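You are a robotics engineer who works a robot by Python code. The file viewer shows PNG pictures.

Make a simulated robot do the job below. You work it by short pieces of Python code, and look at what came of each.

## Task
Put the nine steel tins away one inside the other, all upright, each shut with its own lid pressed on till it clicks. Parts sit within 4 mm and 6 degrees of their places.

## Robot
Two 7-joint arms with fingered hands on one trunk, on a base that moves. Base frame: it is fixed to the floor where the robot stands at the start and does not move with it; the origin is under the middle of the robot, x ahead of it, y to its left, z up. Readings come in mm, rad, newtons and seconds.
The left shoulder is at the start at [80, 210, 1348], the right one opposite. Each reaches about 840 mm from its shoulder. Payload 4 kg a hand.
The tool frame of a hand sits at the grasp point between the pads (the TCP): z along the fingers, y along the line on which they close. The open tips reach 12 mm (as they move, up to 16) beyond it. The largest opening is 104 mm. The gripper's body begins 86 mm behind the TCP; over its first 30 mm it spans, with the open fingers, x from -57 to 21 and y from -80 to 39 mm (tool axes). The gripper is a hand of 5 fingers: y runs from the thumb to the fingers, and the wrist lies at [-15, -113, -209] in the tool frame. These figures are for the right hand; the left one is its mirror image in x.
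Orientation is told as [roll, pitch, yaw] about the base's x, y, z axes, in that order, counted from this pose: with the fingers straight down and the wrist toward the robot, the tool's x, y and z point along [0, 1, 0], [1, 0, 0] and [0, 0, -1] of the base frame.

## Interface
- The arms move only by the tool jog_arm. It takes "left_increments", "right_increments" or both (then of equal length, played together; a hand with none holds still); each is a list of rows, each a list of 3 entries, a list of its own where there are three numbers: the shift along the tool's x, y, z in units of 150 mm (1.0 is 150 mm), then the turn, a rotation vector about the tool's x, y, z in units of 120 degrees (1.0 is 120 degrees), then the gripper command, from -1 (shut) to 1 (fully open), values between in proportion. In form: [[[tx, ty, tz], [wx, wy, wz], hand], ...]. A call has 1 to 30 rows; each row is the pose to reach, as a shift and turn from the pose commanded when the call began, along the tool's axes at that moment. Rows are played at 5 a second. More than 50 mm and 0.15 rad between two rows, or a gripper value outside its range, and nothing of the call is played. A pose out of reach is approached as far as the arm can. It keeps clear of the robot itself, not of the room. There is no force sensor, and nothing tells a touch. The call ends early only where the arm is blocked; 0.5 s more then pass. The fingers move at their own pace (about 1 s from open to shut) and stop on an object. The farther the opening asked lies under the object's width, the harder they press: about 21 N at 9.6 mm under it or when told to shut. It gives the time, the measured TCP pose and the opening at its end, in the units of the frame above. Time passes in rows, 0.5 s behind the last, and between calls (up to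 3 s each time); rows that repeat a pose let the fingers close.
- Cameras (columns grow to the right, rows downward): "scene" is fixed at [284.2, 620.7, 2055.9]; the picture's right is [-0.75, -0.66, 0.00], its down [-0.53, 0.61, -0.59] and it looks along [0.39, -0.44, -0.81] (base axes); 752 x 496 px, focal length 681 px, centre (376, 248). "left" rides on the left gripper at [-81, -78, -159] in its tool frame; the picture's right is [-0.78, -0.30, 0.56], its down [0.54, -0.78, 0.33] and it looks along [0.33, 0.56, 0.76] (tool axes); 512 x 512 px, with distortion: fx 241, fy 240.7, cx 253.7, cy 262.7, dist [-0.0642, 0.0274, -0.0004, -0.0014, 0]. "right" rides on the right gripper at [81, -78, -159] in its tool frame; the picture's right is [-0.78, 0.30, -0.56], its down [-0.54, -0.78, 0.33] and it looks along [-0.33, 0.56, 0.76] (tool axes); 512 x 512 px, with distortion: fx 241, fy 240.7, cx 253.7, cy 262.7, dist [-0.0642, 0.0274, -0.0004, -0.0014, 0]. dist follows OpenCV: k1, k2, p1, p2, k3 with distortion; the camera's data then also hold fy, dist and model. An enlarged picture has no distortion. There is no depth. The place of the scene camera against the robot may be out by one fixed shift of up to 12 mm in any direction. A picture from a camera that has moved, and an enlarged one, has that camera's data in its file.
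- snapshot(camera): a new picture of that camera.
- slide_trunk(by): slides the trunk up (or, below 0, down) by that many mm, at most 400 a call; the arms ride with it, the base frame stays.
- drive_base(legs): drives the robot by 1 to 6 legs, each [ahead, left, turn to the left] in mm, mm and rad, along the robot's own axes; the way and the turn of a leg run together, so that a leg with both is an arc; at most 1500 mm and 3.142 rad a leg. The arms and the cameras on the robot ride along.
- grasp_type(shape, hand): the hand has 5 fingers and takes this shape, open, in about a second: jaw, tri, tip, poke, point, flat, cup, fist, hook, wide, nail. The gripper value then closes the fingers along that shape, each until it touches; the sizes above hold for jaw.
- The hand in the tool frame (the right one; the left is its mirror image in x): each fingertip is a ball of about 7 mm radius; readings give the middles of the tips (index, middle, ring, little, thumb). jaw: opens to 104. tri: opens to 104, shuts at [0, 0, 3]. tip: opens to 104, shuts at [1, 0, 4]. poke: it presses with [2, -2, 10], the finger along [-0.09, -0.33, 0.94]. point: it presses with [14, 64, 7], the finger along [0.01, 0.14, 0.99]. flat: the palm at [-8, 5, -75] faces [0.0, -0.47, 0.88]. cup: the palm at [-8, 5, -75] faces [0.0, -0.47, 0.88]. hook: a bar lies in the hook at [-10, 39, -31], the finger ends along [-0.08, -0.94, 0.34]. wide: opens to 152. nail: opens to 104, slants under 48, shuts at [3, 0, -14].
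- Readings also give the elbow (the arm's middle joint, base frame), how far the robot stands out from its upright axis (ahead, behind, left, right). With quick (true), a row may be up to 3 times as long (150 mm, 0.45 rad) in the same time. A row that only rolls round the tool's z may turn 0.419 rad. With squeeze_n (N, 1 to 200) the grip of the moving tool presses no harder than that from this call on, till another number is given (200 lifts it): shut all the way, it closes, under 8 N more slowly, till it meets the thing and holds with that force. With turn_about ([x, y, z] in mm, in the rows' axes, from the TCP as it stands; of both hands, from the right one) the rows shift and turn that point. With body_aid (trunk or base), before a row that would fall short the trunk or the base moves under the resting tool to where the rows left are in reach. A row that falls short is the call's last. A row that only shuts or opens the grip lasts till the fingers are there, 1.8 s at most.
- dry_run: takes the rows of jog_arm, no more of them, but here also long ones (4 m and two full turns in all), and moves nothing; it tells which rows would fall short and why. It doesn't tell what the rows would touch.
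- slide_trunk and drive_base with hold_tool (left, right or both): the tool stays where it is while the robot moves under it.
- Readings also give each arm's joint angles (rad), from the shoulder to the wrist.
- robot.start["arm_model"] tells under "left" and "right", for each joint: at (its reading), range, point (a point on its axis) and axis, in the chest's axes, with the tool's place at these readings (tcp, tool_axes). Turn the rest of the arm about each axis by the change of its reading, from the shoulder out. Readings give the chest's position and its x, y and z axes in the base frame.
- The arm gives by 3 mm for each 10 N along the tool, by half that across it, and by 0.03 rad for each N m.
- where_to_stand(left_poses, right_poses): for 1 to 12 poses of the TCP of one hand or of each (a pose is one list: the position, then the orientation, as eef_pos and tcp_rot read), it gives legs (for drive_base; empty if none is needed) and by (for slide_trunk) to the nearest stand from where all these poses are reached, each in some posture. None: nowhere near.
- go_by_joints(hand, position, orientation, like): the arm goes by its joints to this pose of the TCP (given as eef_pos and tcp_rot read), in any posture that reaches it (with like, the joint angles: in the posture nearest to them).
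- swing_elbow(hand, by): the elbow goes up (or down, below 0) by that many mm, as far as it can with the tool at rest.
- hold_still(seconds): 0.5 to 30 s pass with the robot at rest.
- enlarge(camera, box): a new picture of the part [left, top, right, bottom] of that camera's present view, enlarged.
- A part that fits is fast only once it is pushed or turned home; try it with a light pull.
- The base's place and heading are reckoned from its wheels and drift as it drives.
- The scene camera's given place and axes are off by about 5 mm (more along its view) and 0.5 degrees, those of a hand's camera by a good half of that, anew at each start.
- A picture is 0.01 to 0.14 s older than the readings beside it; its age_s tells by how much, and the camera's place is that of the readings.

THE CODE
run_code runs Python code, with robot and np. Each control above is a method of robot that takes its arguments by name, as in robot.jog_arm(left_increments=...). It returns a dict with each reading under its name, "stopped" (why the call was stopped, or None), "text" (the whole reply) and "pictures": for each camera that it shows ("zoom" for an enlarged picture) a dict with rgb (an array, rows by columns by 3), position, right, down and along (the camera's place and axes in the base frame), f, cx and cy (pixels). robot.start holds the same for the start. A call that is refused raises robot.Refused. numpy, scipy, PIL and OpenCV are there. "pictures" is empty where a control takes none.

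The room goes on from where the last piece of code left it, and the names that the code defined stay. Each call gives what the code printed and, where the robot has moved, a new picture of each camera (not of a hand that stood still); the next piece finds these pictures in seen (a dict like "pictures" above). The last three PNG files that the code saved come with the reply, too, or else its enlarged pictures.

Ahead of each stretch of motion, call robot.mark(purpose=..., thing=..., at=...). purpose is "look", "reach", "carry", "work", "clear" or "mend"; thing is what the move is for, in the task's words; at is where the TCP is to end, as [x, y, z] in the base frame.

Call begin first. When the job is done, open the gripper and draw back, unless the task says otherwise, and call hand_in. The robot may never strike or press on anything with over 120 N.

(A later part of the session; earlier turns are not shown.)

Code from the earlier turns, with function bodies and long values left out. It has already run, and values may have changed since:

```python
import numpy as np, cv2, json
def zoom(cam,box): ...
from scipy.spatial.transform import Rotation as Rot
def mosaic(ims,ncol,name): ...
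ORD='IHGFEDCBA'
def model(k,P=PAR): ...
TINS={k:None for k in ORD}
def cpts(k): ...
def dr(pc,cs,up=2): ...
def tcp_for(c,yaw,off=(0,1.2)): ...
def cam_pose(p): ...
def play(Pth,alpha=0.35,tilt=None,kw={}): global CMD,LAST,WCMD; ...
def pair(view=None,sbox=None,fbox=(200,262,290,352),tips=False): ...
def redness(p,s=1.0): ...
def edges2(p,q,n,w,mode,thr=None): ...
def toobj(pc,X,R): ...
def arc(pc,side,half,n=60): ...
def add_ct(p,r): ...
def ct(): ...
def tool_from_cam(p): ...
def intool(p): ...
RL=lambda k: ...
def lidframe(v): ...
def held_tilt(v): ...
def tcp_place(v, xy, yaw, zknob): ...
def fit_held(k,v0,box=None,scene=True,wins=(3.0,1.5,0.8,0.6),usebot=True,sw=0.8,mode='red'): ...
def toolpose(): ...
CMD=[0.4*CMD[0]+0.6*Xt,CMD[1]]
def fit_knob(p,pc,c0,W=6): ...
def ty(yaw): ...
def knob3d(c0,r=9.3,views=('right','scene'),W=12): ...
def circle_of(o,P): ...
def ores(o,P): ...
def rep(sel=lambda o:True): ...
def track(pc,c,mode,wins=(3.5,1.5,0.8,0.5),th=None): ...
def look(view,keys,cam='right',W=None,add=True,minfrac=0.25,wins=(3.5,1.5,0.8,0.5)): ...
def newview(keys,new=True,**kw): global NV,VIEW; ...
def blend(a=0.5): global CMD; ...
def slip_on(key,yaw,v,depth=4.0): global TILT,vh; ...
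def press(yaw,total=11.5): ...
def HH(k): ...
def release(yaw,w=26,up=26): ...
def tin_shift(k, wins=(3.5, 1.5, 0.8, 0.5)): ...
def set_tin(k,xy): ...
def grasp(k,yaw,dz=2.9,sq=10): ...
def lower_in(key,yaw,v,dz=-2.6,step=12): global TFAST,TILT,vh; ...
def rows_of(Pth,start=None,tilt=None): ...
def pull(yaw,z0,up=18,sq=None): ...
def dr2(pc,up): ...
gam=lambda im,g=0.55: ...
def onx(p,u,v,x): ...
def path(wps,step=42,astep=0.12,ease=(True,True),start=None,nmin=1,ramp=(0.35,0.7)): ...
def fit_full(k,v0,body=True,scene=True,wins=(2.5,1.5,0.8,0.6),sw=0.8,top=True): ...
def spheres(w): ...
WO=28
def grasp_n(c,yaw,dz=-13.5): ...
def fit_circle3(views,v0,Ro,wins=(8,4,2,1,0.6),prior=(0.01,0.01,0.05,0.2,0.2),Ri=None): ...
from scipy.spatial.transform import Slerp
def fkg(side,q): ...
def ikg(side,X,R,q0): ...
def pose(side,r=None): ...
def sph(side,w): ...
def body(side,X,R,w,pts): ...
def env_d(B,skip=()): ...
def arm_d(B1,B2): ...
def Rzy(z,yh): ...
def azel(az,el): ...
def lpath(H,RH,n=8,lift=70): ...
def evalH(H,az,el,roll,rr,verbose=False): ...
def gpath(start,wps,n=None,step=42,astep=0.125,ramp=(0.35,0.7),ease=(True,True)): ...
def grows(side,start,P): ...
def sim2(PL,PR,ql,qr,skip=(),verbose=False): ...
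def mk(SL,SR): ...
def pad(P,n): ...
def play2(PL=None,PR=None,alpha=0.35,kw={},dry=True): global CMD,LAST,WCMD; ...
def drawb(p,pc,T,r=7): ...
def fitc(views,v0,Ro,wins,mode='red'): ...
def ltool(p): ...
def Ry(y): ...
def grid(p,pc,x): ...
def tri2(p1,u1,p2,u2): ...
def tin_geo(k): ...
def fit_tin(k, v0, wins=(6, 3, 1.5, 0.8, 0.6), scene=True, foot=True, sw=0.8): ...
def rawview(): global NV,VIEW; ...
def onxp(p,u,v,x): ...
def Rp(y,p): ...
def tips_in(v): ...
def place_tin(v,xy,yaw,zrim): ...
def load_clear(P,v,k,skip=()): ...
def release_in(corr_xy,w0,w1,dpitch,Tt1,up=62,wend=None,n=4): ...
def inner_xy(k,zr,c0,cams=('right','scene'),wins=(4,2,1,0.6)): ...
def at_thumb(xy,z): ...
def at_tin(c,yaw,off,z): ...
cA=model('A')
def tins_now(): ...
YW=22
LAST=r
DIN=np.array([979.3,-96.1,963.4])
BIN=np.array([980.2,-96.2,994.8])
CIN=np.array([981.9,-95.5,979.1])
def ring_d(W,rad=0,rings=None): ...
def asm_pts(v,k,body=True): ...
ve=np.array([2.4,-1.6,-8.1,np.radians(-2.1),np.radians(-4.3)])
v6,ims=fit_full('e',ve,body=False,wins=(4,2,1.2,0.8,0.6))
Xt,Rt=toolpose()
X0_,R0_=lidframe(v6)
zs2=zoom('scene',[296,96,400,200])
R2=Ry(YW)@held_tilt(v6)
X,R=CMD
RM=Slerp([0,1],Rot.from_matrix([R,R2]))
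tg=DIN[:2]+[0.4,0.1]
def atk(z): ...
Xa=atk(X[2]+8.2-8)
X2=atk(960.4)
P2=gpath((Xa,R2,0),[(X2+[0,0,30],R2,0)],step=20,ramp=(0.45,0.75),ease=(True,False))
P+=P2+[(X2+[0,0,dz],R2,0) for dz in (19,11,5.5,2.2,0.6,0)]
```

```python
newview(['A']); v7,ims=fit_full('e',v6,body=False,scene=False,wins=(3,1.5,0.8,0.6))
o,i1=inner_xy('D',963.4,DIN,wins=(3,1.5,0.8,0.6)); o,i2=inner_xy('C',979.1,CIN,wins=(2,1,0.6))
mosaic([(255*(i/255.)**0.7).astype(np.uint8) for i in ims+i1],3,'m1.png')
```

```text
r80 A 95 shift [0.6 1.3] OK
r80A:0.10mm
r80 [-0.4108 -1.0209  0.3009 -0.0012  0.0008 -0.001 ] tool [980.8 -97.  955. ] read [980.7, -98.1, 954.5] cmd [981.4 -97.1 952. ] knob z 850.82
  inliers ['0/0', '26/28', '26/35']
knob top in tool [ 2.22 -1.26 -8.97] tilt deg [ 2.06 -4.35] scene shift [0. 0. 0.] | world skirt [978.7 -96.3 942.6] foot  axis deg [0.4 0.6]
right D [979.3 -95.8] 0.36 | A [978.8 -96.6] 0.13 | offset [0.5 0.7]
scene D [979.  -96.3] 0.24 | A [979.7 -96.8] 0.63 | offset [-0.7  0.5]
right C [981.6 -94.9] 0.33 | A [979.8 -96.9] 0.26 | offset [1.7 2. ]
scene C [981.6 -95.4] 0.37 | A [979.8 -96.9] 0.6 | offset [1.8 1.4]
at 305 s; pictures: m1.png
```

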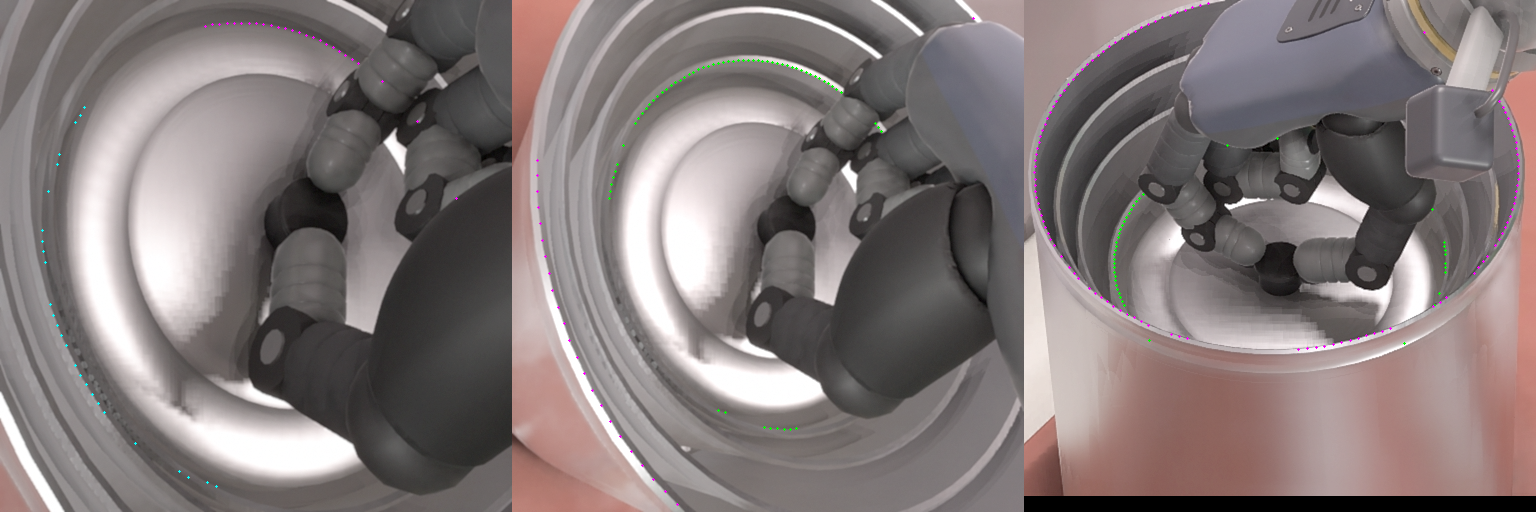

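```python
X,R=CMD; Rn=Ry(YW); RM=Slerp([0,1],Rot.from_matrix([R,Rn])); X1=X+[0,0,2.6]
robot.mark(purpose='clear',thing='shut tin 5, set inside tin 6',at=[981.,-97.,968.])
P=[(X+[0,0,1.8],R,0),(X1,R,WO),(X1+[0,0,3],RM(0.3).as_matrix(),WO),(X1+[0,0,11],RM(0.7).as_matrix(),36),(X1+[0,0,16],Rn,52),(X1+[0,0,16.5],Rn,66),(X1+[0,0,16],Rn,76)]
r=play2(None,P,alpha=0.3)
```

```text
t 308.1 stop None chest [321.8, -7.9, 1349.5]
right [981.3 -95.9 971.4] err [-0.1  1.2  0.8] [0.0028 0.0011 0.001 ] w 78.2 tips [[-0.1, 45.0, 4.8], [-8.3, -3.6, -46.7], [-24.9, -6.9, -56.2], [-36.6, -7.8, -61.9], [-0.8, -45.4, 3.3]] q [0.824, 0.37, 0.016, 1.545, 0.297, -1.34, -0.483] elbow [605.3, -121.2, 1060.8]
at 308 s; pictures: scene, right
```

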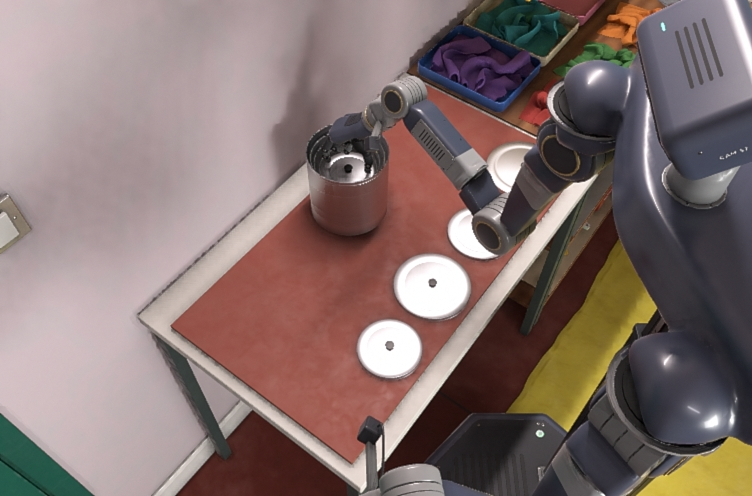

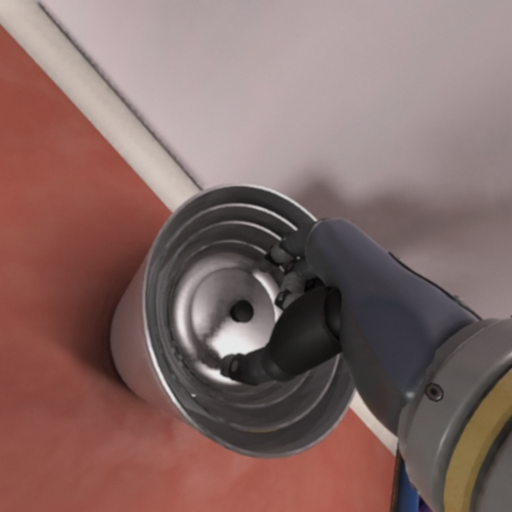

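```python
newview(['A']); Xt,Rt=toolpose()
o,i1=inner_xy('D',963.4,DIN,wins=(3,1.5,0.8,0.6)); o,i2=inner_xy('C',979.1,CIN,wins=(2,1,0.6))
tw=np.array(LAST['right_fingertips'])@Rt.T+Xt; print((tw-DIN).round(1),np.hypot(*(tw-DIN)[:,:2].T).round(1))
mosaic([cv2.resize((255*(i/255.)**0.7).astype(np.uint8),None,fx=1.5,fy=1.5) for i in i1],2,'m1.png')
```

```text
r81 A 72 shift [-0.8 -0.5] OK
r81A:0.16mm
r81 [ 0.8356  0.4242 -0.0326  0.0001  0.0001  0.0007] tool [982.3 -96.4 971.2] read [981.3, -95.9, 971.4] cmd [981.4 -96.8 970.8] knob z 850.8
right D [979.9 -95.9] 0.33 | A [980. -96.] 0.18 | offset [-0.1  0.2]
scene D [978.8 -96.3] 0.24 | A [979.6 -96.7] 0.71 | offset [-0.7  0.4]
right C [981.5 -94.3] 0.53 | A [980.1 -95.9] 0.31 | offset [1.5 1.6]
scene C [981.5 -95.4] 0.36 | A [979.6 -96.7] 0.7 | offset [1.9 1.2]
[[ 44.7  16.6   2.9]
 [  3.   -9.3  54.5]
 [  6.2 -25.9  64. ]
 [  9.7 -37.1  69.7]
 [-38.8 -18.    4.7]] [47.7  9.7 26.6 38.3 42.8]
at 308 s; pictures: m1.png
```

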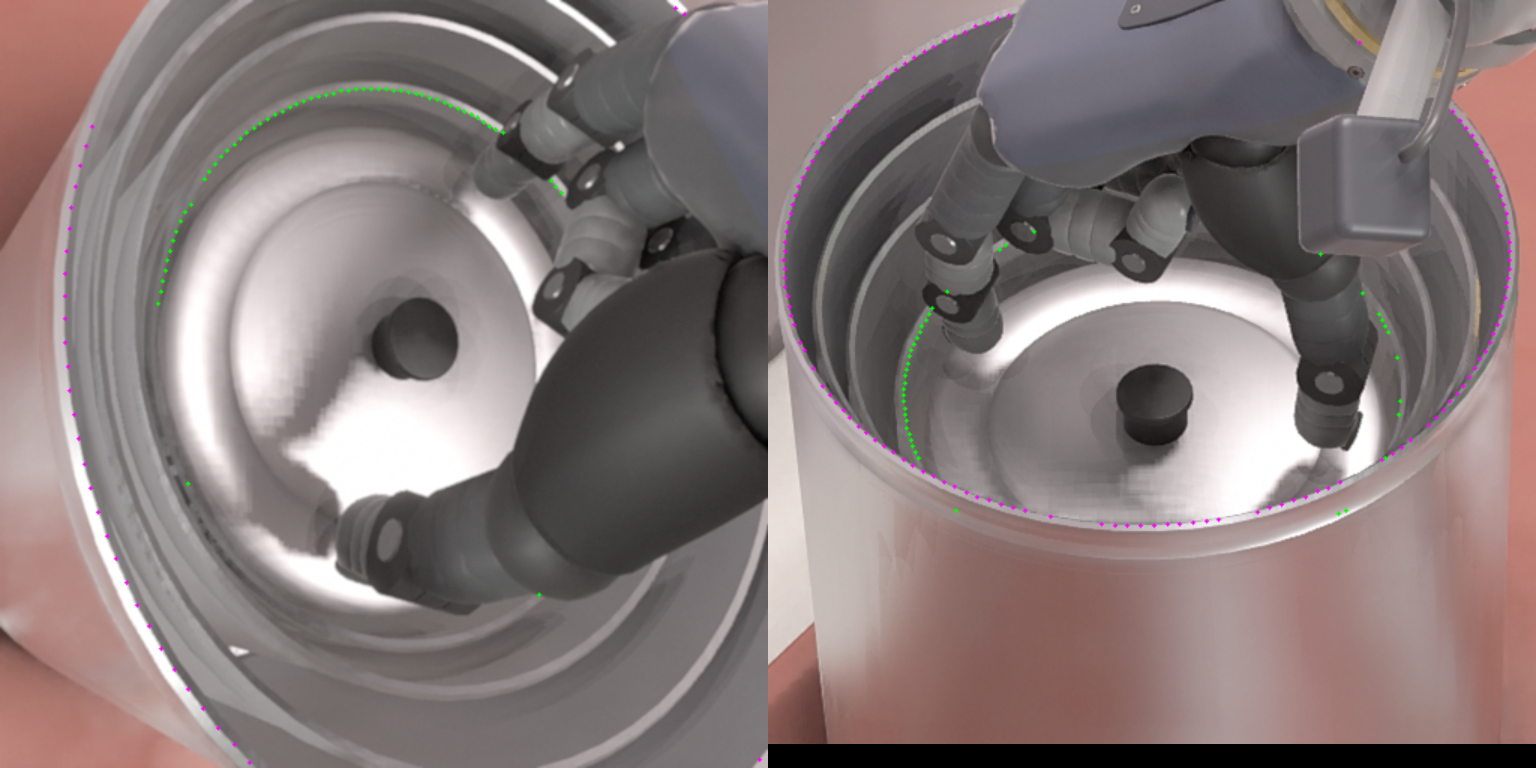

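```python
X=CMD[0].copy(); u=np.array([np.cos(np.radians(25)),np.sin(np.radians(25)),0])
robot.mark(purpose='work',thing='tin 6: nudge it to the middle of tin 7',at=[float(a) for a in X+u*7.5-[0,0,4.4]])
r=play2(None,[(X+u*d-[0,0,dz],Rn,76) for d,dz in ((0.5,2),(2,4.2),(4.2,4.4),(6,4.4),(7.1,4.4),(7.5,4.4))],alpha=0)
```

```text
t 309.4 stop None chest [321.7, -7.9, 1349.5]
right [987.1 -94.  966.9] err [-1.1 -0.4  0.5] [0.002 0.003 0.001] w 77.8 tips [[0.1, 43.8, 4.1], [-8.3, -3.6, -46.7], [-24.9, -6.9, -56.2], [-36.6, -7.8, -61.9], [-0.5, -45.7, 3.3]] q [0.817, 0.38, 0.012, 1.517, 0.293, -1.319, -0.48] elbow [607.2, -120.1, 1061.0]
at 309 s; pictures: scene, right
```

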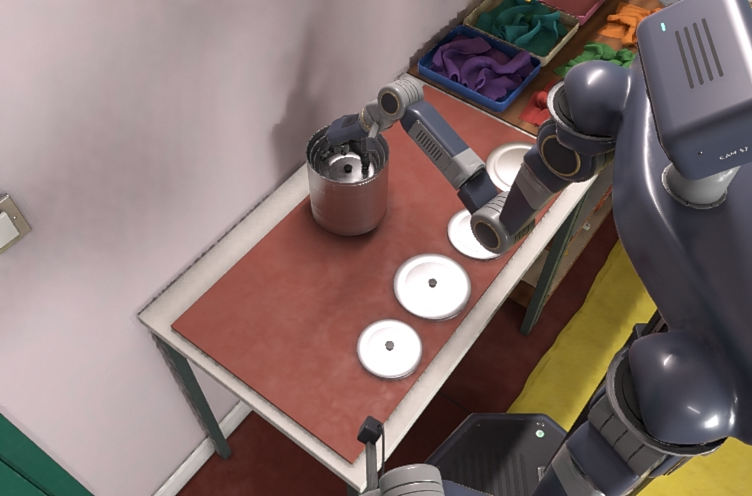

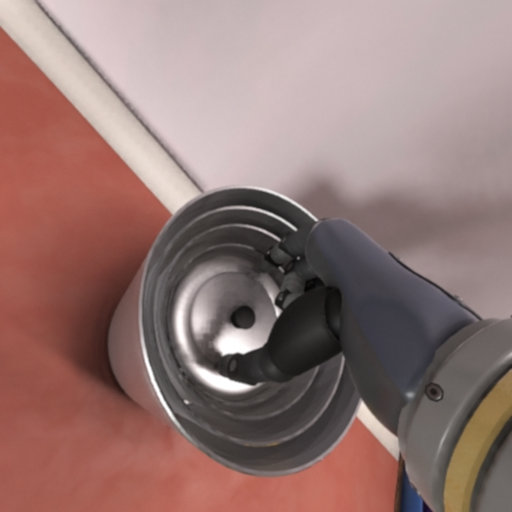

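```python
seen['right']=robot.snapshot(camera='right')['pictures']['right']
newview(['A']); Xt,Rt=toolpose()
o,i1=inner_xy('D',963.4,CIN,wins=(3,1.5,0.8,0.6)); o,i2=inner_xy('C',979.1,CIN,wins=(2,1,0.6)); o,i3=inner_xy('B',994.8,BIN,wins=(2,1,0.6))
mosaic([cv2.resize((255*(i/255.)**0.7).astype(np.uint8),None,fx=1.5,fy=1.5) for i in i1],2,'m1.png')
```

```text
r82 A 79 shift [-0.6  0.9] OK
r82A:0.18mm
r82 [ 0.6135 -0.7578  0.1095 -0.0002  0.     -0.0003] tool [987.4 -94.1 967.2] read [987.1, -94.0, 966.9] cmd [988.2 -93.6 966.4] knob z 850.79
right D [980.2 -96.4] 0.37 | A [979.9 -96.7] 0.17 | offset [0.3 0.3]
scene D [979.2 -95.9] 0.22 | A [979.6 -96.7] 0.7 | offset [-0.4  0.8]
right C [981.5 -95. ] 0.53 | A [979.9 -96.8] 0.32 | offset [1.7 1.9]
scene C [981.6 -95.4] 0.32 | A [979.6 -96.7] 0.7 | offset [1.9 1.3]
right B [980.5 -96.2] 0.58 | A [980.8 -97.4] 0.54 | offset [-0.3  1.2]
scene B [979.9 -96.1] 0.46 | A [979.6 -96.7] 0.67 | offset [0.2 0.6]
at 309 s; pictures: m1.png
```

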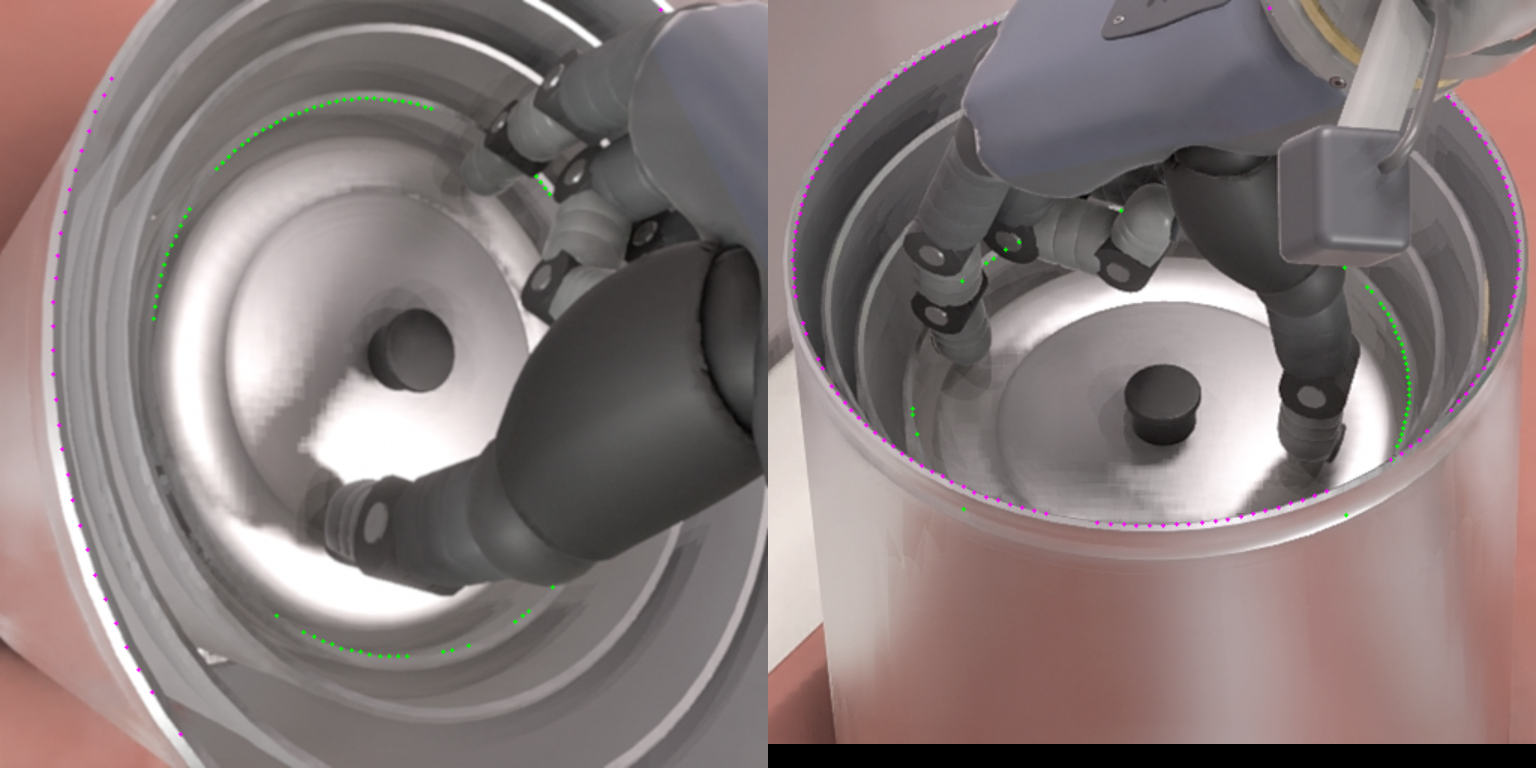

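```python
X=CMD[0].copy()
r=play2(None,[(X+u*d,Rn,76) for d in (1.1,2.3,3.1,3.5)],alpha=0)
```

```text
t 310.7 stop None chest [321.4, -8.0, 1349.5]
right [989.9 -92.9 966.7] err [-1.5 -0.8  0.3] [0.002 0.003 0.001] w 76.3 tips [[0.1, 43.8, 4.1], [-8.3, -3.6, -46.7], [-24.9, -6.9, -56.2], [-36.6, -7.8, -61.9], [-0.5, -45.7, 3.3]] q [0.813, 0.389, 0.01, 1.503, 0.291, -1.314, -0.476] elbow [610.2, -120.2, 1063.7]
at 311 s; pictures: scene, right
```

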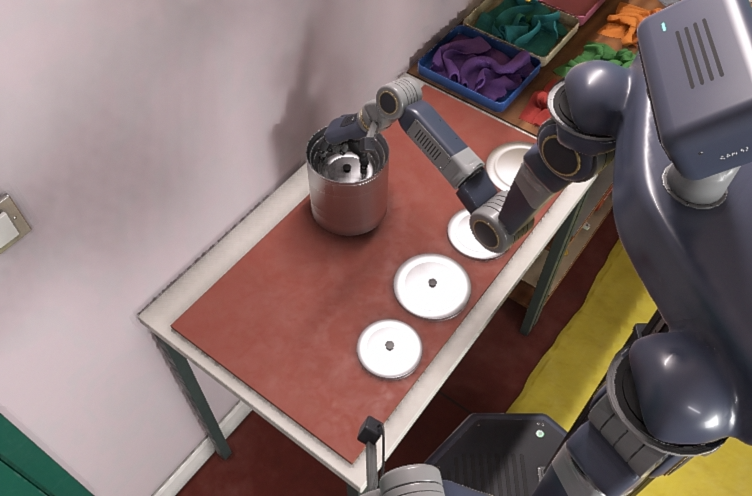

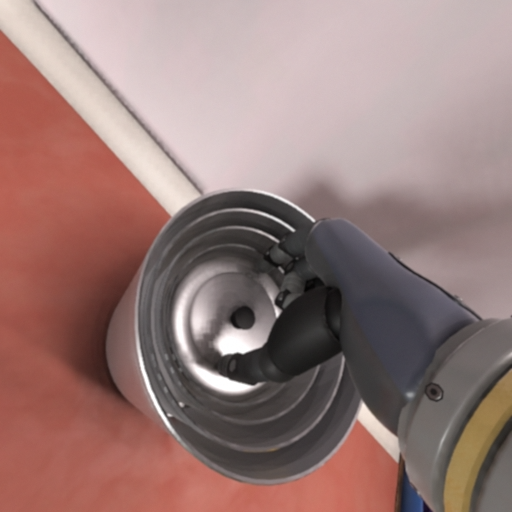

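```python
seen['right']=robot.snapshot(camera='right')['pictures']['right']
newview(['A']); Xt,Rt=toolpose()
o,i1=inner_xy('D',963.4,CIN,wins=(3,1.5,0.8,0.6)); o,i2=inner_xy('C',979.1,CIN,wins=(2,1,0.6)); o,i3=inner_xy('B',994.8,BIN,wins=(2,1,0.6))
mosaic([cv2.resize((255*(i/255.)**0.7).astype(np.uint8),None,fx=1.5,fy=1.5) for i in i1],2,'m1.png')
```

```text
r83 A 97 shift [-0.4 -0.2] OK
r83A:0.08mm
r83 [ 0.3112  0.137   0.2309  0.0008 -0.0011  0.0002] tool [989.2 -92.4 967.4] read [989.9, -92.9, 966.7] cmd [991.4 -92.1 966.4] knob z 850.78
right D [981.6 -94.8] 0.43 | A [979.  -96.1] 0.17 | offset [2.6 1.3]
scene D [981.7 -94.7] 0.2 | A [979.6 -96.7] 0.68 | offset [2.1 2. ]
right C [981.9 -94.8] 0.48 | A [979.8 -97. ] 0.24 | offset [2.1 2.2]
scene C [982.1 -95.1] 0.34 | A [979.6 -96.7] 0.68 | offset [2.5 1.7]
right B [979.9 -95.5] 0.58 | A [979.8 -97. ] 0.54 | offset [0.1 1.4]
scene B [980.3 -95.9] 0.45 | A [979.7 -96.8] 0.66 | offset [0.6 0.9]
at 311 s; pictures: m1.png
```

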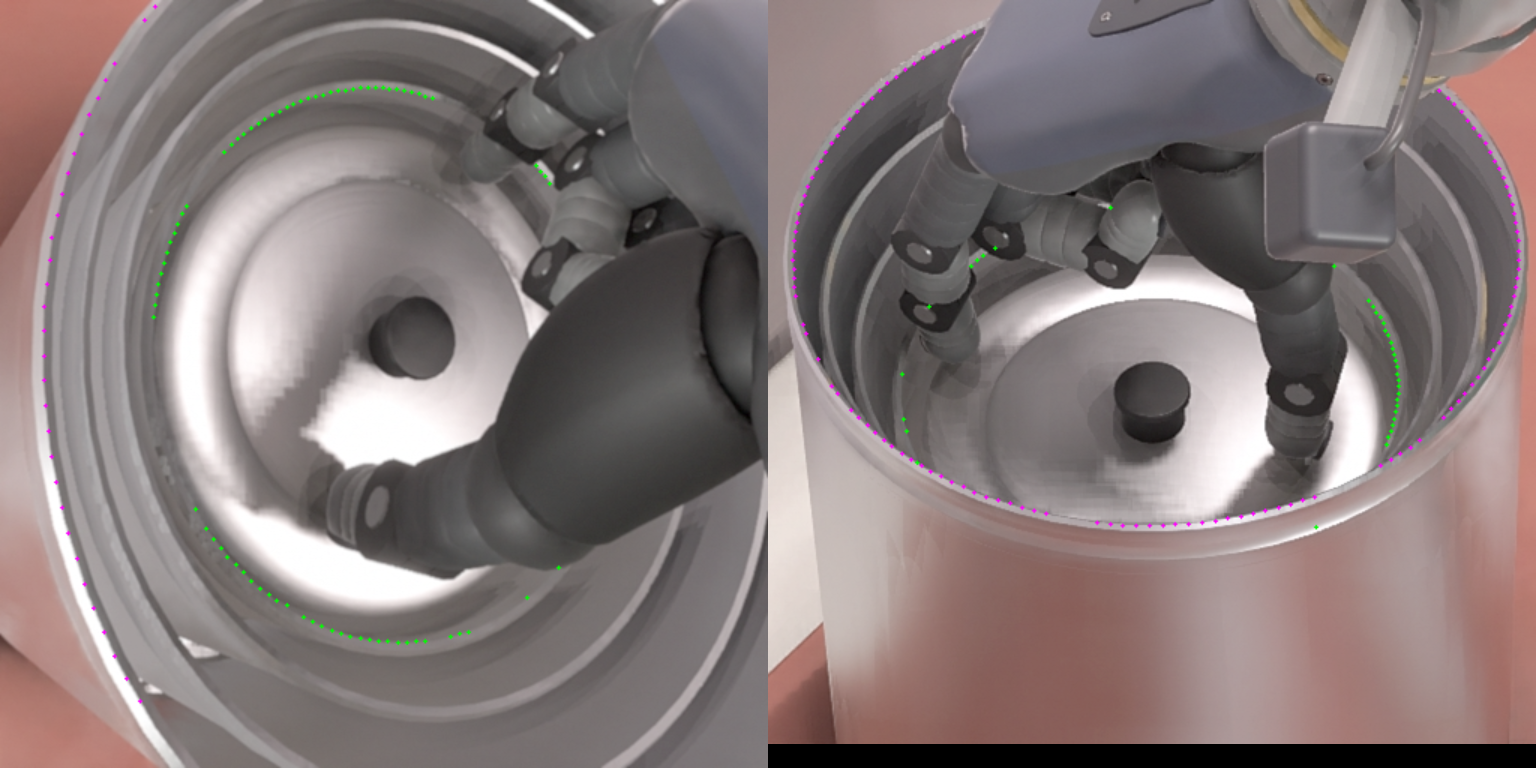

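```python
DIN=np.array([982.0,-95.0,963.4]); CIN=np.array([982.2,-95.3,979.1]); BIN=np.array([980.4,-96.1,994.8]); RINGS=[(cA[0],cA[1],cA[2],85.5),(*BIN,77.0),(*CIN,68.7),(*DIN,60.4)]
X=CMD[0].copy(); Xo=X-u*9
robot.mark(purpose='clear',thing='shut tin 5, set inside tin 6',at=[float(Xo[0]-14),float(Xo[1]+10),1042.])
P=[(X-u*4+[0,0,1],Rn,76),(X-u*8+[0,0,7],Rn,70)]+gpath((X-u*8+[0,0,7],Rn,70),[(Xo+[0,0,45],Rn,62),(Xo+[-14,10,78],Rn,62)],step=34,ramp=(0.5,0.8))
r=play2(None,P,alpha=0.35)
r=robot.grasp_type(shape='tri',hand='right'); LAST=r; WCMD=104
def reach_lid(k,yaw,mid):
    c=model(k); g=tcp_for(c,yaw,(0,0.3)); XH=np.array([g[0],g[1],871.]); X=CMD[0]; d=(X-XH)*[1,1,0]; d/=np.linalg.norm(d)
    RM=Slerp([0,1],Rot.from_matrix([CMD[1],Ry(yaw)]))
    P=gpath((X,CMD[1],WCMD),[(np.array(m,float),RM(a).as_matrix(),w) for m,a,w in mid]+[(XH+d*22+[0,0,42],RM(0.97).as_matrix(),26),(XH,Ry(yaw),26)],step=44,ramp=(0.3,0.6))
    out=[]
    for p in P:
        S=sph('right',p[2]); out.append(ring_d(S[:,:3]@p[1].T+p[0],S[:,3],RINGS[:1])[0])
    print(len(P),out)
    robot.mark(purpose='reach',thing='lid of tin %d (from the smallest)'%(ORD.index(k.upper())+1),at=[float(XH[0]),float(XH[1]),854.])
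    if min(out)<10: raise RuntimeError('too close')
    return play2(None,P,alpha=0.35)
YL=42
r=reach_lid('d',YL,[([870,-10,1038],0.3,70),([760,65,975],0.7,40)])
```

```text
t 312.5 stop None chest [321.9, -8.0, 1349.4]
right [ 969.1  -85.8 1045.3] err [-0.1  0.1  0.9] [0.0028 0.0011 0.001 ] w 64.1 tips [[1.3, 29.4, -2.6], [-8.7, -3.5, -51.1], [-25.2, -6.9, -58.7], [-36.0, -7.6, -64.6], [1.2, -29.9, -2.3]] q [0.827, 0.456, -0.024, 1.712, 0.284, -1.573, -0.375] elbow [628.0, -125.0, 1068.8]
12 [25.0, 22.7, 22.0, 21.1, 46.4, 73.5, 107.5, 145.5, 181.9, 210.9, 223.2, 228.0]
t 317.2 stop None chest [320.7, -7.5, 1350.9]
right [669.  119.6 870.8] err [-0.2 -0.4 -0.2] [-0.0007 -0.0007 -0.001 ] w 26.3 tips [[8.8, 19.9, 3.4], [-8.5, 20.1, 3.3], [-24.5, -7.0, -54.7], [-36.0, -8.0, -62.1], [0.3, -19.9, 2.7]] q [0.412, -0.485, -0.463, 1.904, -0.229, -0.817, 0.023] elbow [368.9, -168.0, 1089.4]
at 317 s; pictures: scene, right
```

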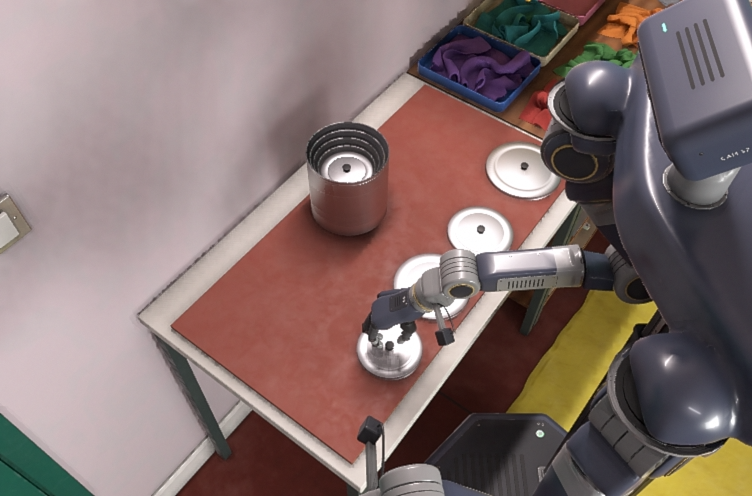

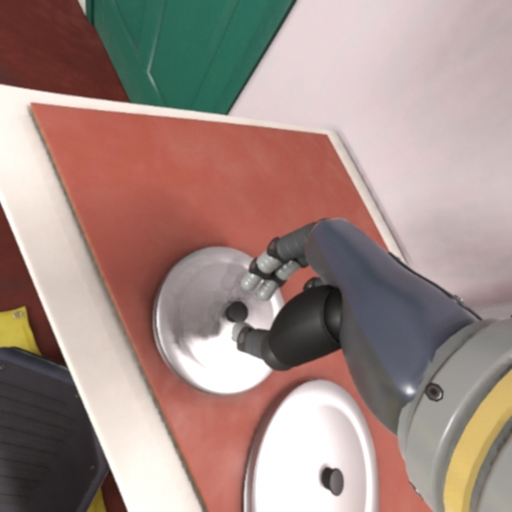

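```python
ims=newview(['d']); Xt,Rt=toolpose(); c=model('d'); print(c.round(1),(Rt.T@(c[:3]-Xt)).round(2))
vi,ims2=fit_full('d',np.r_[Rt.T@(c[:3]-Xt),0,0],body=False,wins=(2,1.2,0.8,0.6))
o,i1=inner_xy('D',963.4,CIN,cams=('scene',),wins=(2,1,0.6)); o,i2=inner_xy('C',979.1,CIN,cams=('scene',),wins=(2,1,0.6)); o,i3=inner_xy('B',994.8,BIN,cams=('scene',),wins=(2,1,0.6))
mosaic(ims2+i1,3,'m1.png')
```

```text
r84 d 127 shift [ 1.  -0.3] OK
r84d:0.11mm
r84 [-0.8089  0.1423  0.0935  0.0007  0.0009  0.0001] tool [670.1 119.7 870.7] read [669.0, 119.6, 870.8] cmd [669.1 119.9 870.9] knob z 850.8
[669.4 120.2 850.8   9.3] [ 0.9  -0.15 19.92]
  inliers ['68/71', '34/38', '43/45']
  inliers ['71/72', '11/18', '41/41']
knob top in tool [ 0.85 -0.12 20.29] tilt deg [0.22 0.37] scene shift [-0.2 -0.2  0.3] | world skirt [669.3 120.2 828.9] foot  axis deg [ 0.3 -0.1]
scene D [982.2 -94.4] 0.61 | A [979.8 -97. ] 0.63 | offset [2.4 2.5]
scene C [982.2 -95.1] 0.69 | A [979.8 -97. ] 0.72 | offset [2.4 2. ]
scene B [980.4 -95.8] 0.71 | A [979.8 -96.9] 0.77 | offset [0.6 1.2]
at 317 s; pictures: m1.png
```

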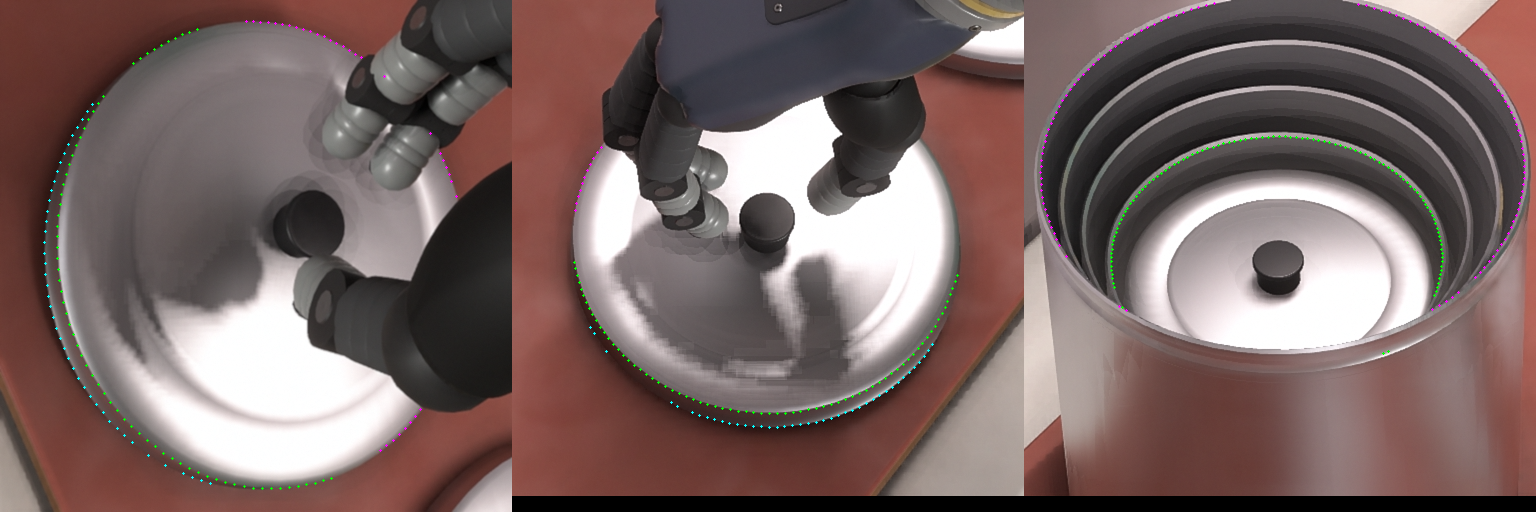

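```python
DIN=np.array([982.6,-94.6,963.4]); CIN=np.array([982.6,-95.1,979.1]); BIN=np.array([980.8,-95.9,994.8]); RINGS=[(cA[0],cA[1],cA[2],85.5),(*BIN,77.0),(*CIN,68.7),(*DIN,60.4)]
def take_lid(k,yaw,v,sq=7,zk=3.0,up=14):
    Rn=Ry(yaw); XG=CMD[0]+CMD[1]@(np.array(v[:3])-np.array([0.3,0.3,zk]))
    P=gpath((CMD[0],CMD[1],26),[(XG+[0,0,10],Rn,26),(XG,Rn,26)],step=5.5,ease=(False,True))
    P+=[P[-1],(XG,Rn,0)]
    r=play2(None,P,alpha=0,kw=dict(squeeze_n=sq))
    robot.mark(purpose='carry',thing='lid of tin %d (from the smallest)'%(ORD.index(k.upper())+1),at=[981.,-95.,float(1010.5-15.7*(8-ORD.index(k.upper()))+30)])
    return play2(None,[(XG+[0,0,dz*up/14],Rn,0) for dz in (0.7,2,4.5,8,11.5,14)],alpha=0.2)
r=take_lid('d',YL,vi*np.array([1,1,0,0,0])+[0,0,20.1,0,0])
```

```text
t 319.5 stop None chest [320.5, -7.6, 1350.9]
right [670.4 119.8 853.6] err [ 2.  -0.2 -0.2] [-0.0007 -0.0007 -0.001 ] w 10.6 tips [[9.2, 13.4, 3.9], [-9.4, 11.9, 4.4], [-25.0, -6.9, -57.4], [-35.8, -8.2, -64.6], [-0.1, -14.6, 2.8]] q [0.41, -0.482, -0.45, 1.845, -0.227, -0.761, 0.028] elbow [368.9, -168.0, 1089.4]
t 321.0 stop None chest [320.7, -7.5, 1350.9]
right [670.3 121.  866.2] err [ 1.9  1.  -1.6] [-0.0015 -0.0013 -0.001 ] w 10.2 tips [[8.6, 11.9, 4.4], [-9.4, 11.9, 4.4], [-25.2, -5.1, -65.0], [-37.1, -6.6, -70.7], [0.3, -13.9, 3.1]] q [0.408, -0.485, -0.461, 1.89, -0.232, -0.803, 0.03] elbow [368.9, -168.0, 1089.4]
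at 321 s; pictures: scene, right
```

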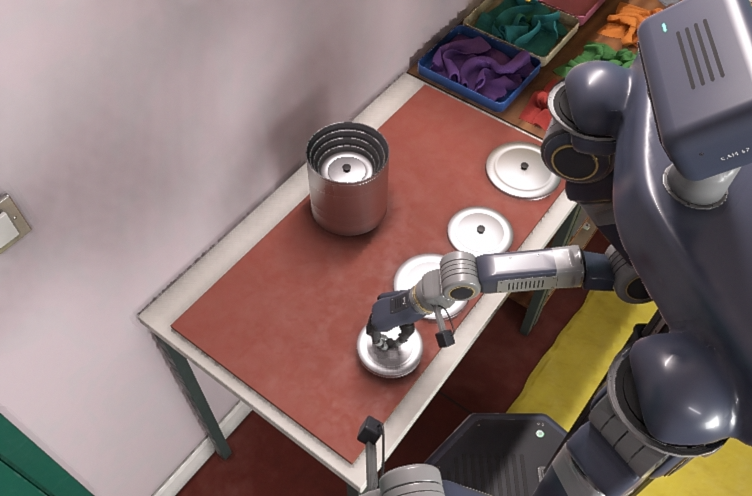

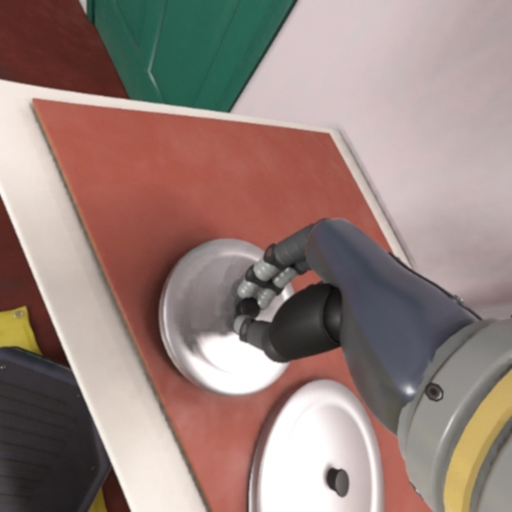

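```python
rawview(); vi,ims2=fit_full('d',[0.3,0,3.2,np.radians(-2),0],body=False,wins=(5,3,1.5,0.8,0.6))
zk=zoom('right',[205,255,305,355]); mosaic(ims2+[zk['rgb']],3,'m1.png')
```

```text
tool [669.1 121.3 866.5] read [670.3, 121.0, 866.2] cmd [668.8 120.2 867.5]
  inliers ['67/72', '35/37', '45/46']
  inliers ['61/72', '19/24', '54/54']
knob top in tool [0.45 0.39 2.82] tilt deg [-0.94  0.48] scene shift [-0.8 -1.6  0.5] | world skirt [669.3 122.3 842.2] foot  axis deg [-0.4 -1. ]
at 321 s; pictures: m1.png
```

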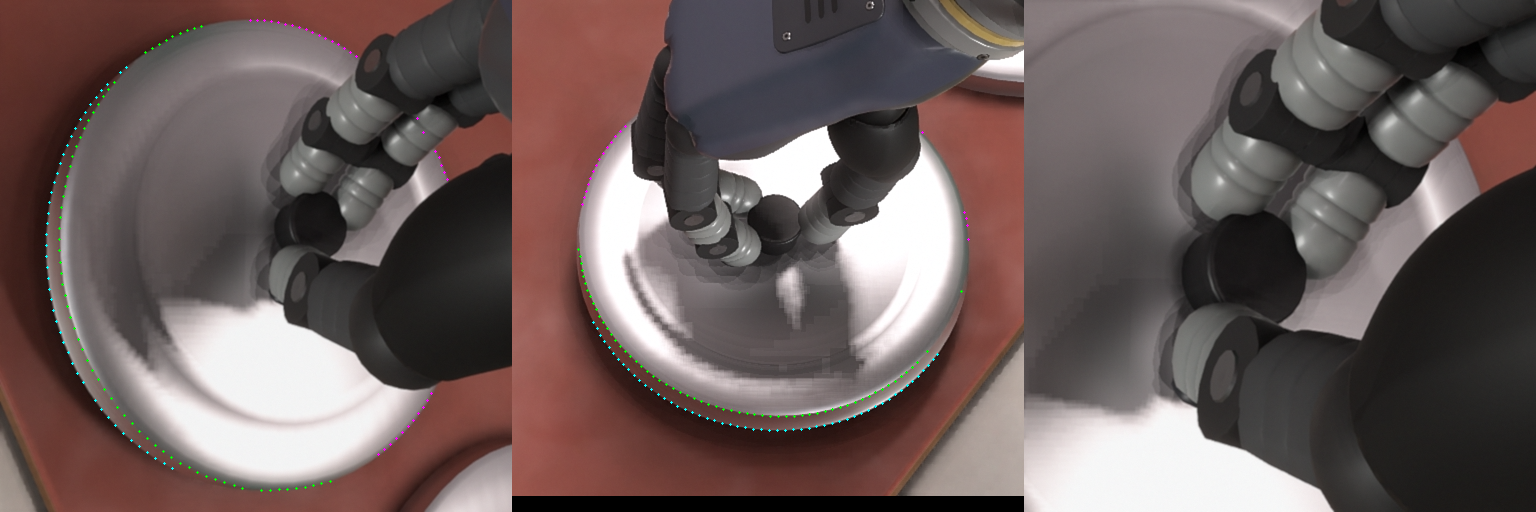

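```python
def carry_lid(k,v,c,zsk,yaw,lead):
    Rc=Ry(yaw)@held_tilt(v); XH=np.array([c[0],c[1],zsk+21.5])-Rc@np.array(v[:3]); X=CMD[0]; zt=max(XH[2]+4,cA[2]+13+24.5)
    d=(X-XH)*[1,1,0]; L=np.linalg.norm(d); d/=L; RM=Slerp([0,1],Rot.from_matrix([CMD[1],Rc])); rr=88+RL(k)
    wp=[(X-d*lead+[0,0,70],RM(0.15).as_matrix(),0),(np.r_[(XH+d*(rr+5))[:2],zt-3],RM(0.65).as_matrix(),0)]
    if zt-XH[2]>10: wp+=[(np.r_[(XH+d*32)[:2],zt-1],RM(0.98).as_matrix(),0),(XH+d*1.5+[0,0,0.45*(zt-XH[2])],Rc,0)]
    P=gpath((X,CMD[1],0),wp+[(XH,Rc,0)],step=32,astep=0.08,ramp=(0.2,0.45,0.75))
    Q=asm_pts(v,k,False); out=[]
    for a,b in zip([(X,CMD[1],0)]+P[:-1],P):
        out.append(min(ring_d(Q@b[1].T+a[0]+(b[0]-a[0])*t)[0] for t in (0.33,0.66,1)))
    print(len(P),out,[round(p[0][2]) for p in P])
    if min(out)<5: raise RuntimeError('too close')
    return play2(None,P,alpha=0.3)
YN=22
r=carry_lid('d',vi,DIN,CIN[2]+7,YN,25)
```

```text
19 [225.0, 221.8, 215.0, 201.6, 181.9, 158.8, 133.7, 107.1, 79.1, 50.0, 21.6, 9.9, 10.7, 11.3, 11.8, 9.4, 7.0, 8.8, 7.3] [874, 887, 909, 937, 961, 981, 999, 1014, 1027, 1037, 1044, 1045, 1046, 1047, 1047, 1044, 1030, 1017, 1010]
t 325.8 stop None chest [321.9, -7.1, 1349.3]
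right [ 982.3  -95.4 1010.6] err [-0.1 -0.3  0.2] [-0.0078 -0.0013 -0.0018] w 10.1 tips [[8.6, 11.9, 4.4], [-9.1, 10.6, 4.6], [-25.2, -5.1, -65.0], [-37.1, -6.6, -70.7], [0.3, -13.9, 3.1]] q [0.881, 0.44, -0.082, 1.606, 0.288, -1.461, -0.408] elbow [622.9, -131.2, 1068.1]
at 326 s; pictures: scene, right
```

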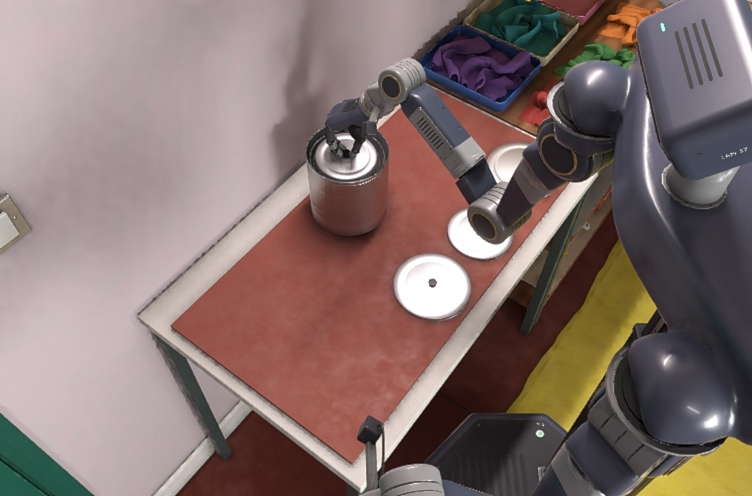

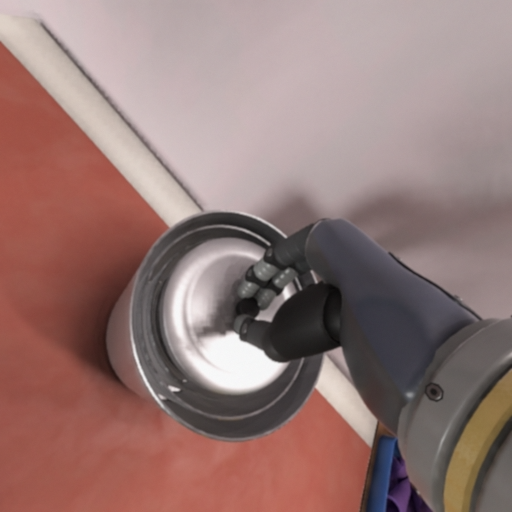

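```python
newview(['A']); v_,ims2=fit_full('d',vi,body=False,wins=(2,1.2,0.8,0.6))
o,i3=inner_xy('B',994.8,BIN,wins=(2,1,0.6))
zk=zoom('right',[205,255,305,355]); mosaic([(255*(i/255.)**0.7).astype(np.uint8) for i in ims2+[zk['rgb']]+i3],3,'m1.png'); print(DIN)
```

```text
r86 A 121 shift [0.9 0.2] OK
r86A:0.08mm
r86 [-0.7556 -0.1504  0.0917  0.0001  0.0005 -0.0004] tool [ 982.   -95.8 1010.7] read [982.3, -95.4, 1010.6] cmd [ 982.4  -95.2 1010.5] knob z 850.81
  inliers ['0/0', '36/43', '50/51']
  inliers ['0/0', '49/56', '24/40']
knob top in tool [0.64 0.09 3.17] tilt deg [-3.8  -0.54] scene shift [-0.8  0.2  0.8] | world skirt [982.9 -95.4 986.1] foot  axis deg [-3.   0.3]
right B [980.1 -95.5] 0.62 | A [979.8 -97. ] 0.67 | offset [0.3 1.5]
scene B [980.4 -95.8] 0.51 | A [979.7 -96.8] 0.76 | offset [0.7 1. ]
[982.6 -94.6 963.4]
at 326 s; pictures: m1.png
```

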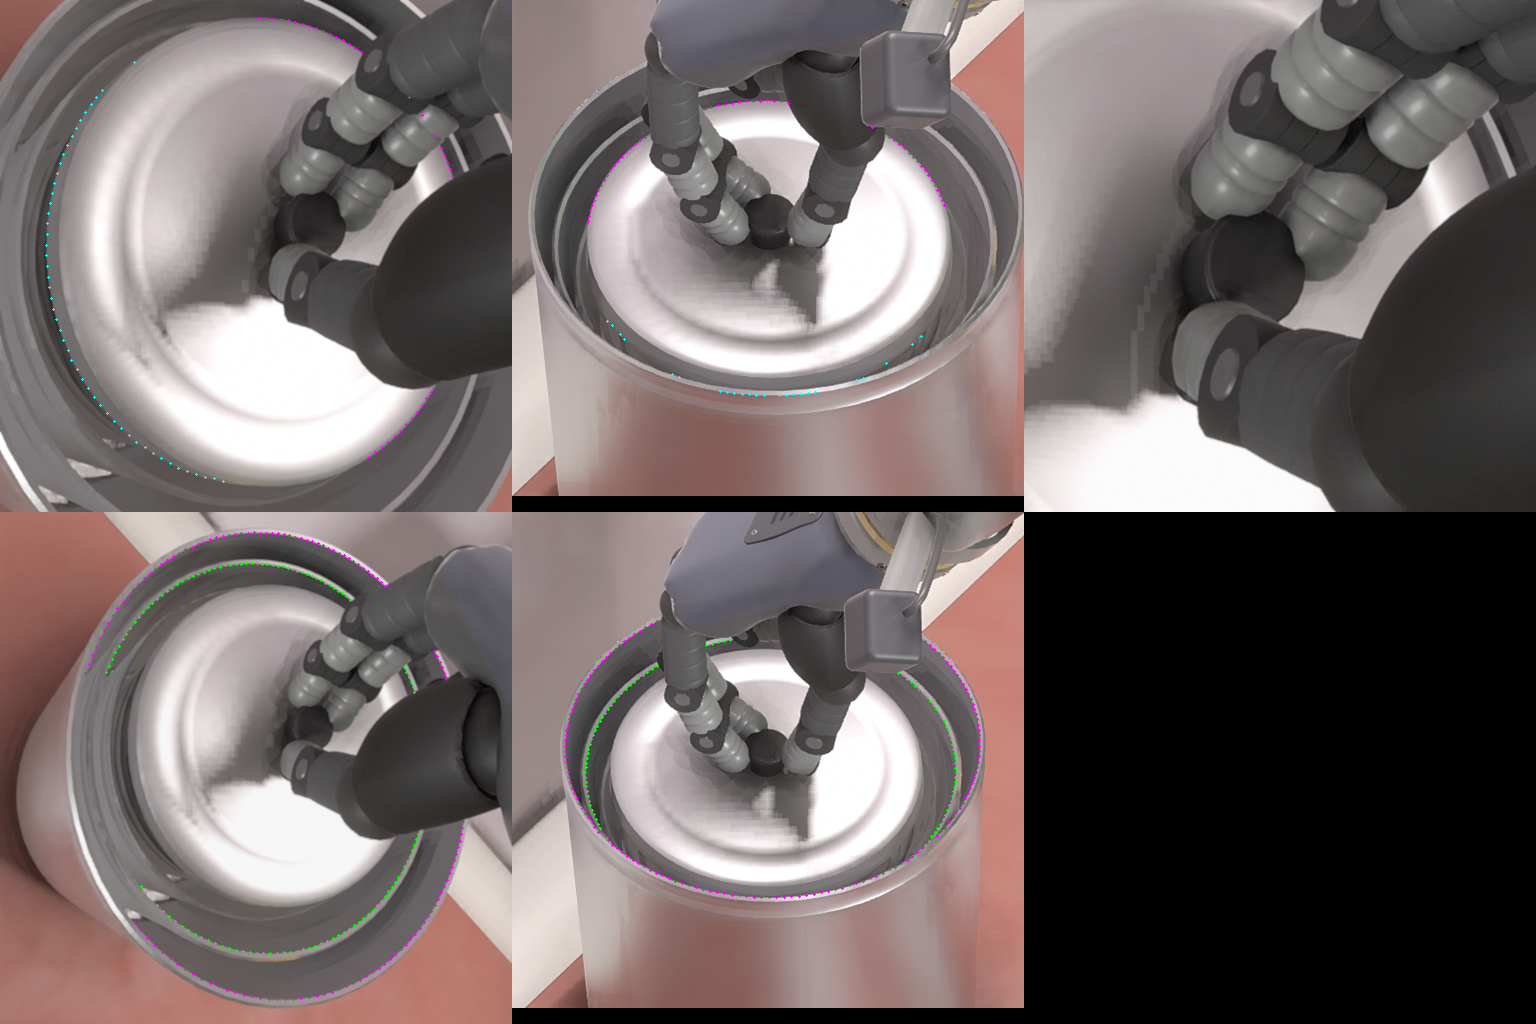

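```python
def slip2(k,v,c,yaw,depth=4.0):
    blend(0.6); Rc=Ry(yaw)@held_tilt(v); t=np.array([c[0],c[1],c[2]+21.5])-Rc@np.array(v[:3]); X,R=CMD; h=X[2]-t[2]; RM=Slerp([0,1],Rot.from_matrix([R,Rc]))
    robot.mark(purpose='work',thing='lid of tin %d (from the smallest)'%(ORD.index(k.upper())+1),at=[float(t[0]),float(t[1]),float(t[2]-7)])
    zs=[h-0.8,h-3]+list(np.linspace(h-3,3.5,max(2,int(np.ceil((h-6.5)/5))+1))[1:])+[1.0,-1.4,-depth]; A_=[0.45,0.9]+[1]*(len(zs)-2)
    P=[(np.r_[(X*(1-a)+t*a)[:2],t[2]+z],RM(a).as_matrix(),0) for z,a in zip(zs,A_)]
    print('target',t.round(1),'from',X.round(1),np.round(zs,1))
    return play2(None,P,alpha=0)
vi=v_.copy(); r=slip2('d',vi,DIN,YN)
```

```text
target [983.  -95.2 988.1] from [ 982.2  -95.6 1010.6] [21.8 19.6 15.6 11.5  7.5  3.5  1.  -1.4 -4. ]
t 327.9 stop None chest [321.9, -7.1, 1349.3]
right [982.9 -95.8 984.8] err [-0.1 -0.6  0.7] [-0.0014 -0.003  -0.0001] w 9.5 tips [[8.6, 11.9, 4.4], [-9.1, 10.6, 4.6], [-24.9, -3.4, -65.1], [-37.1, -6.6, -70.7], [0.3, -13.9, 3.1]] q [0.874, 0.44, -0.08, 1.524, 0.284, -1.431, -0.414] elbow [621.7, -130.7, 1068.0]
at 328 s; pictures: scene, right
```

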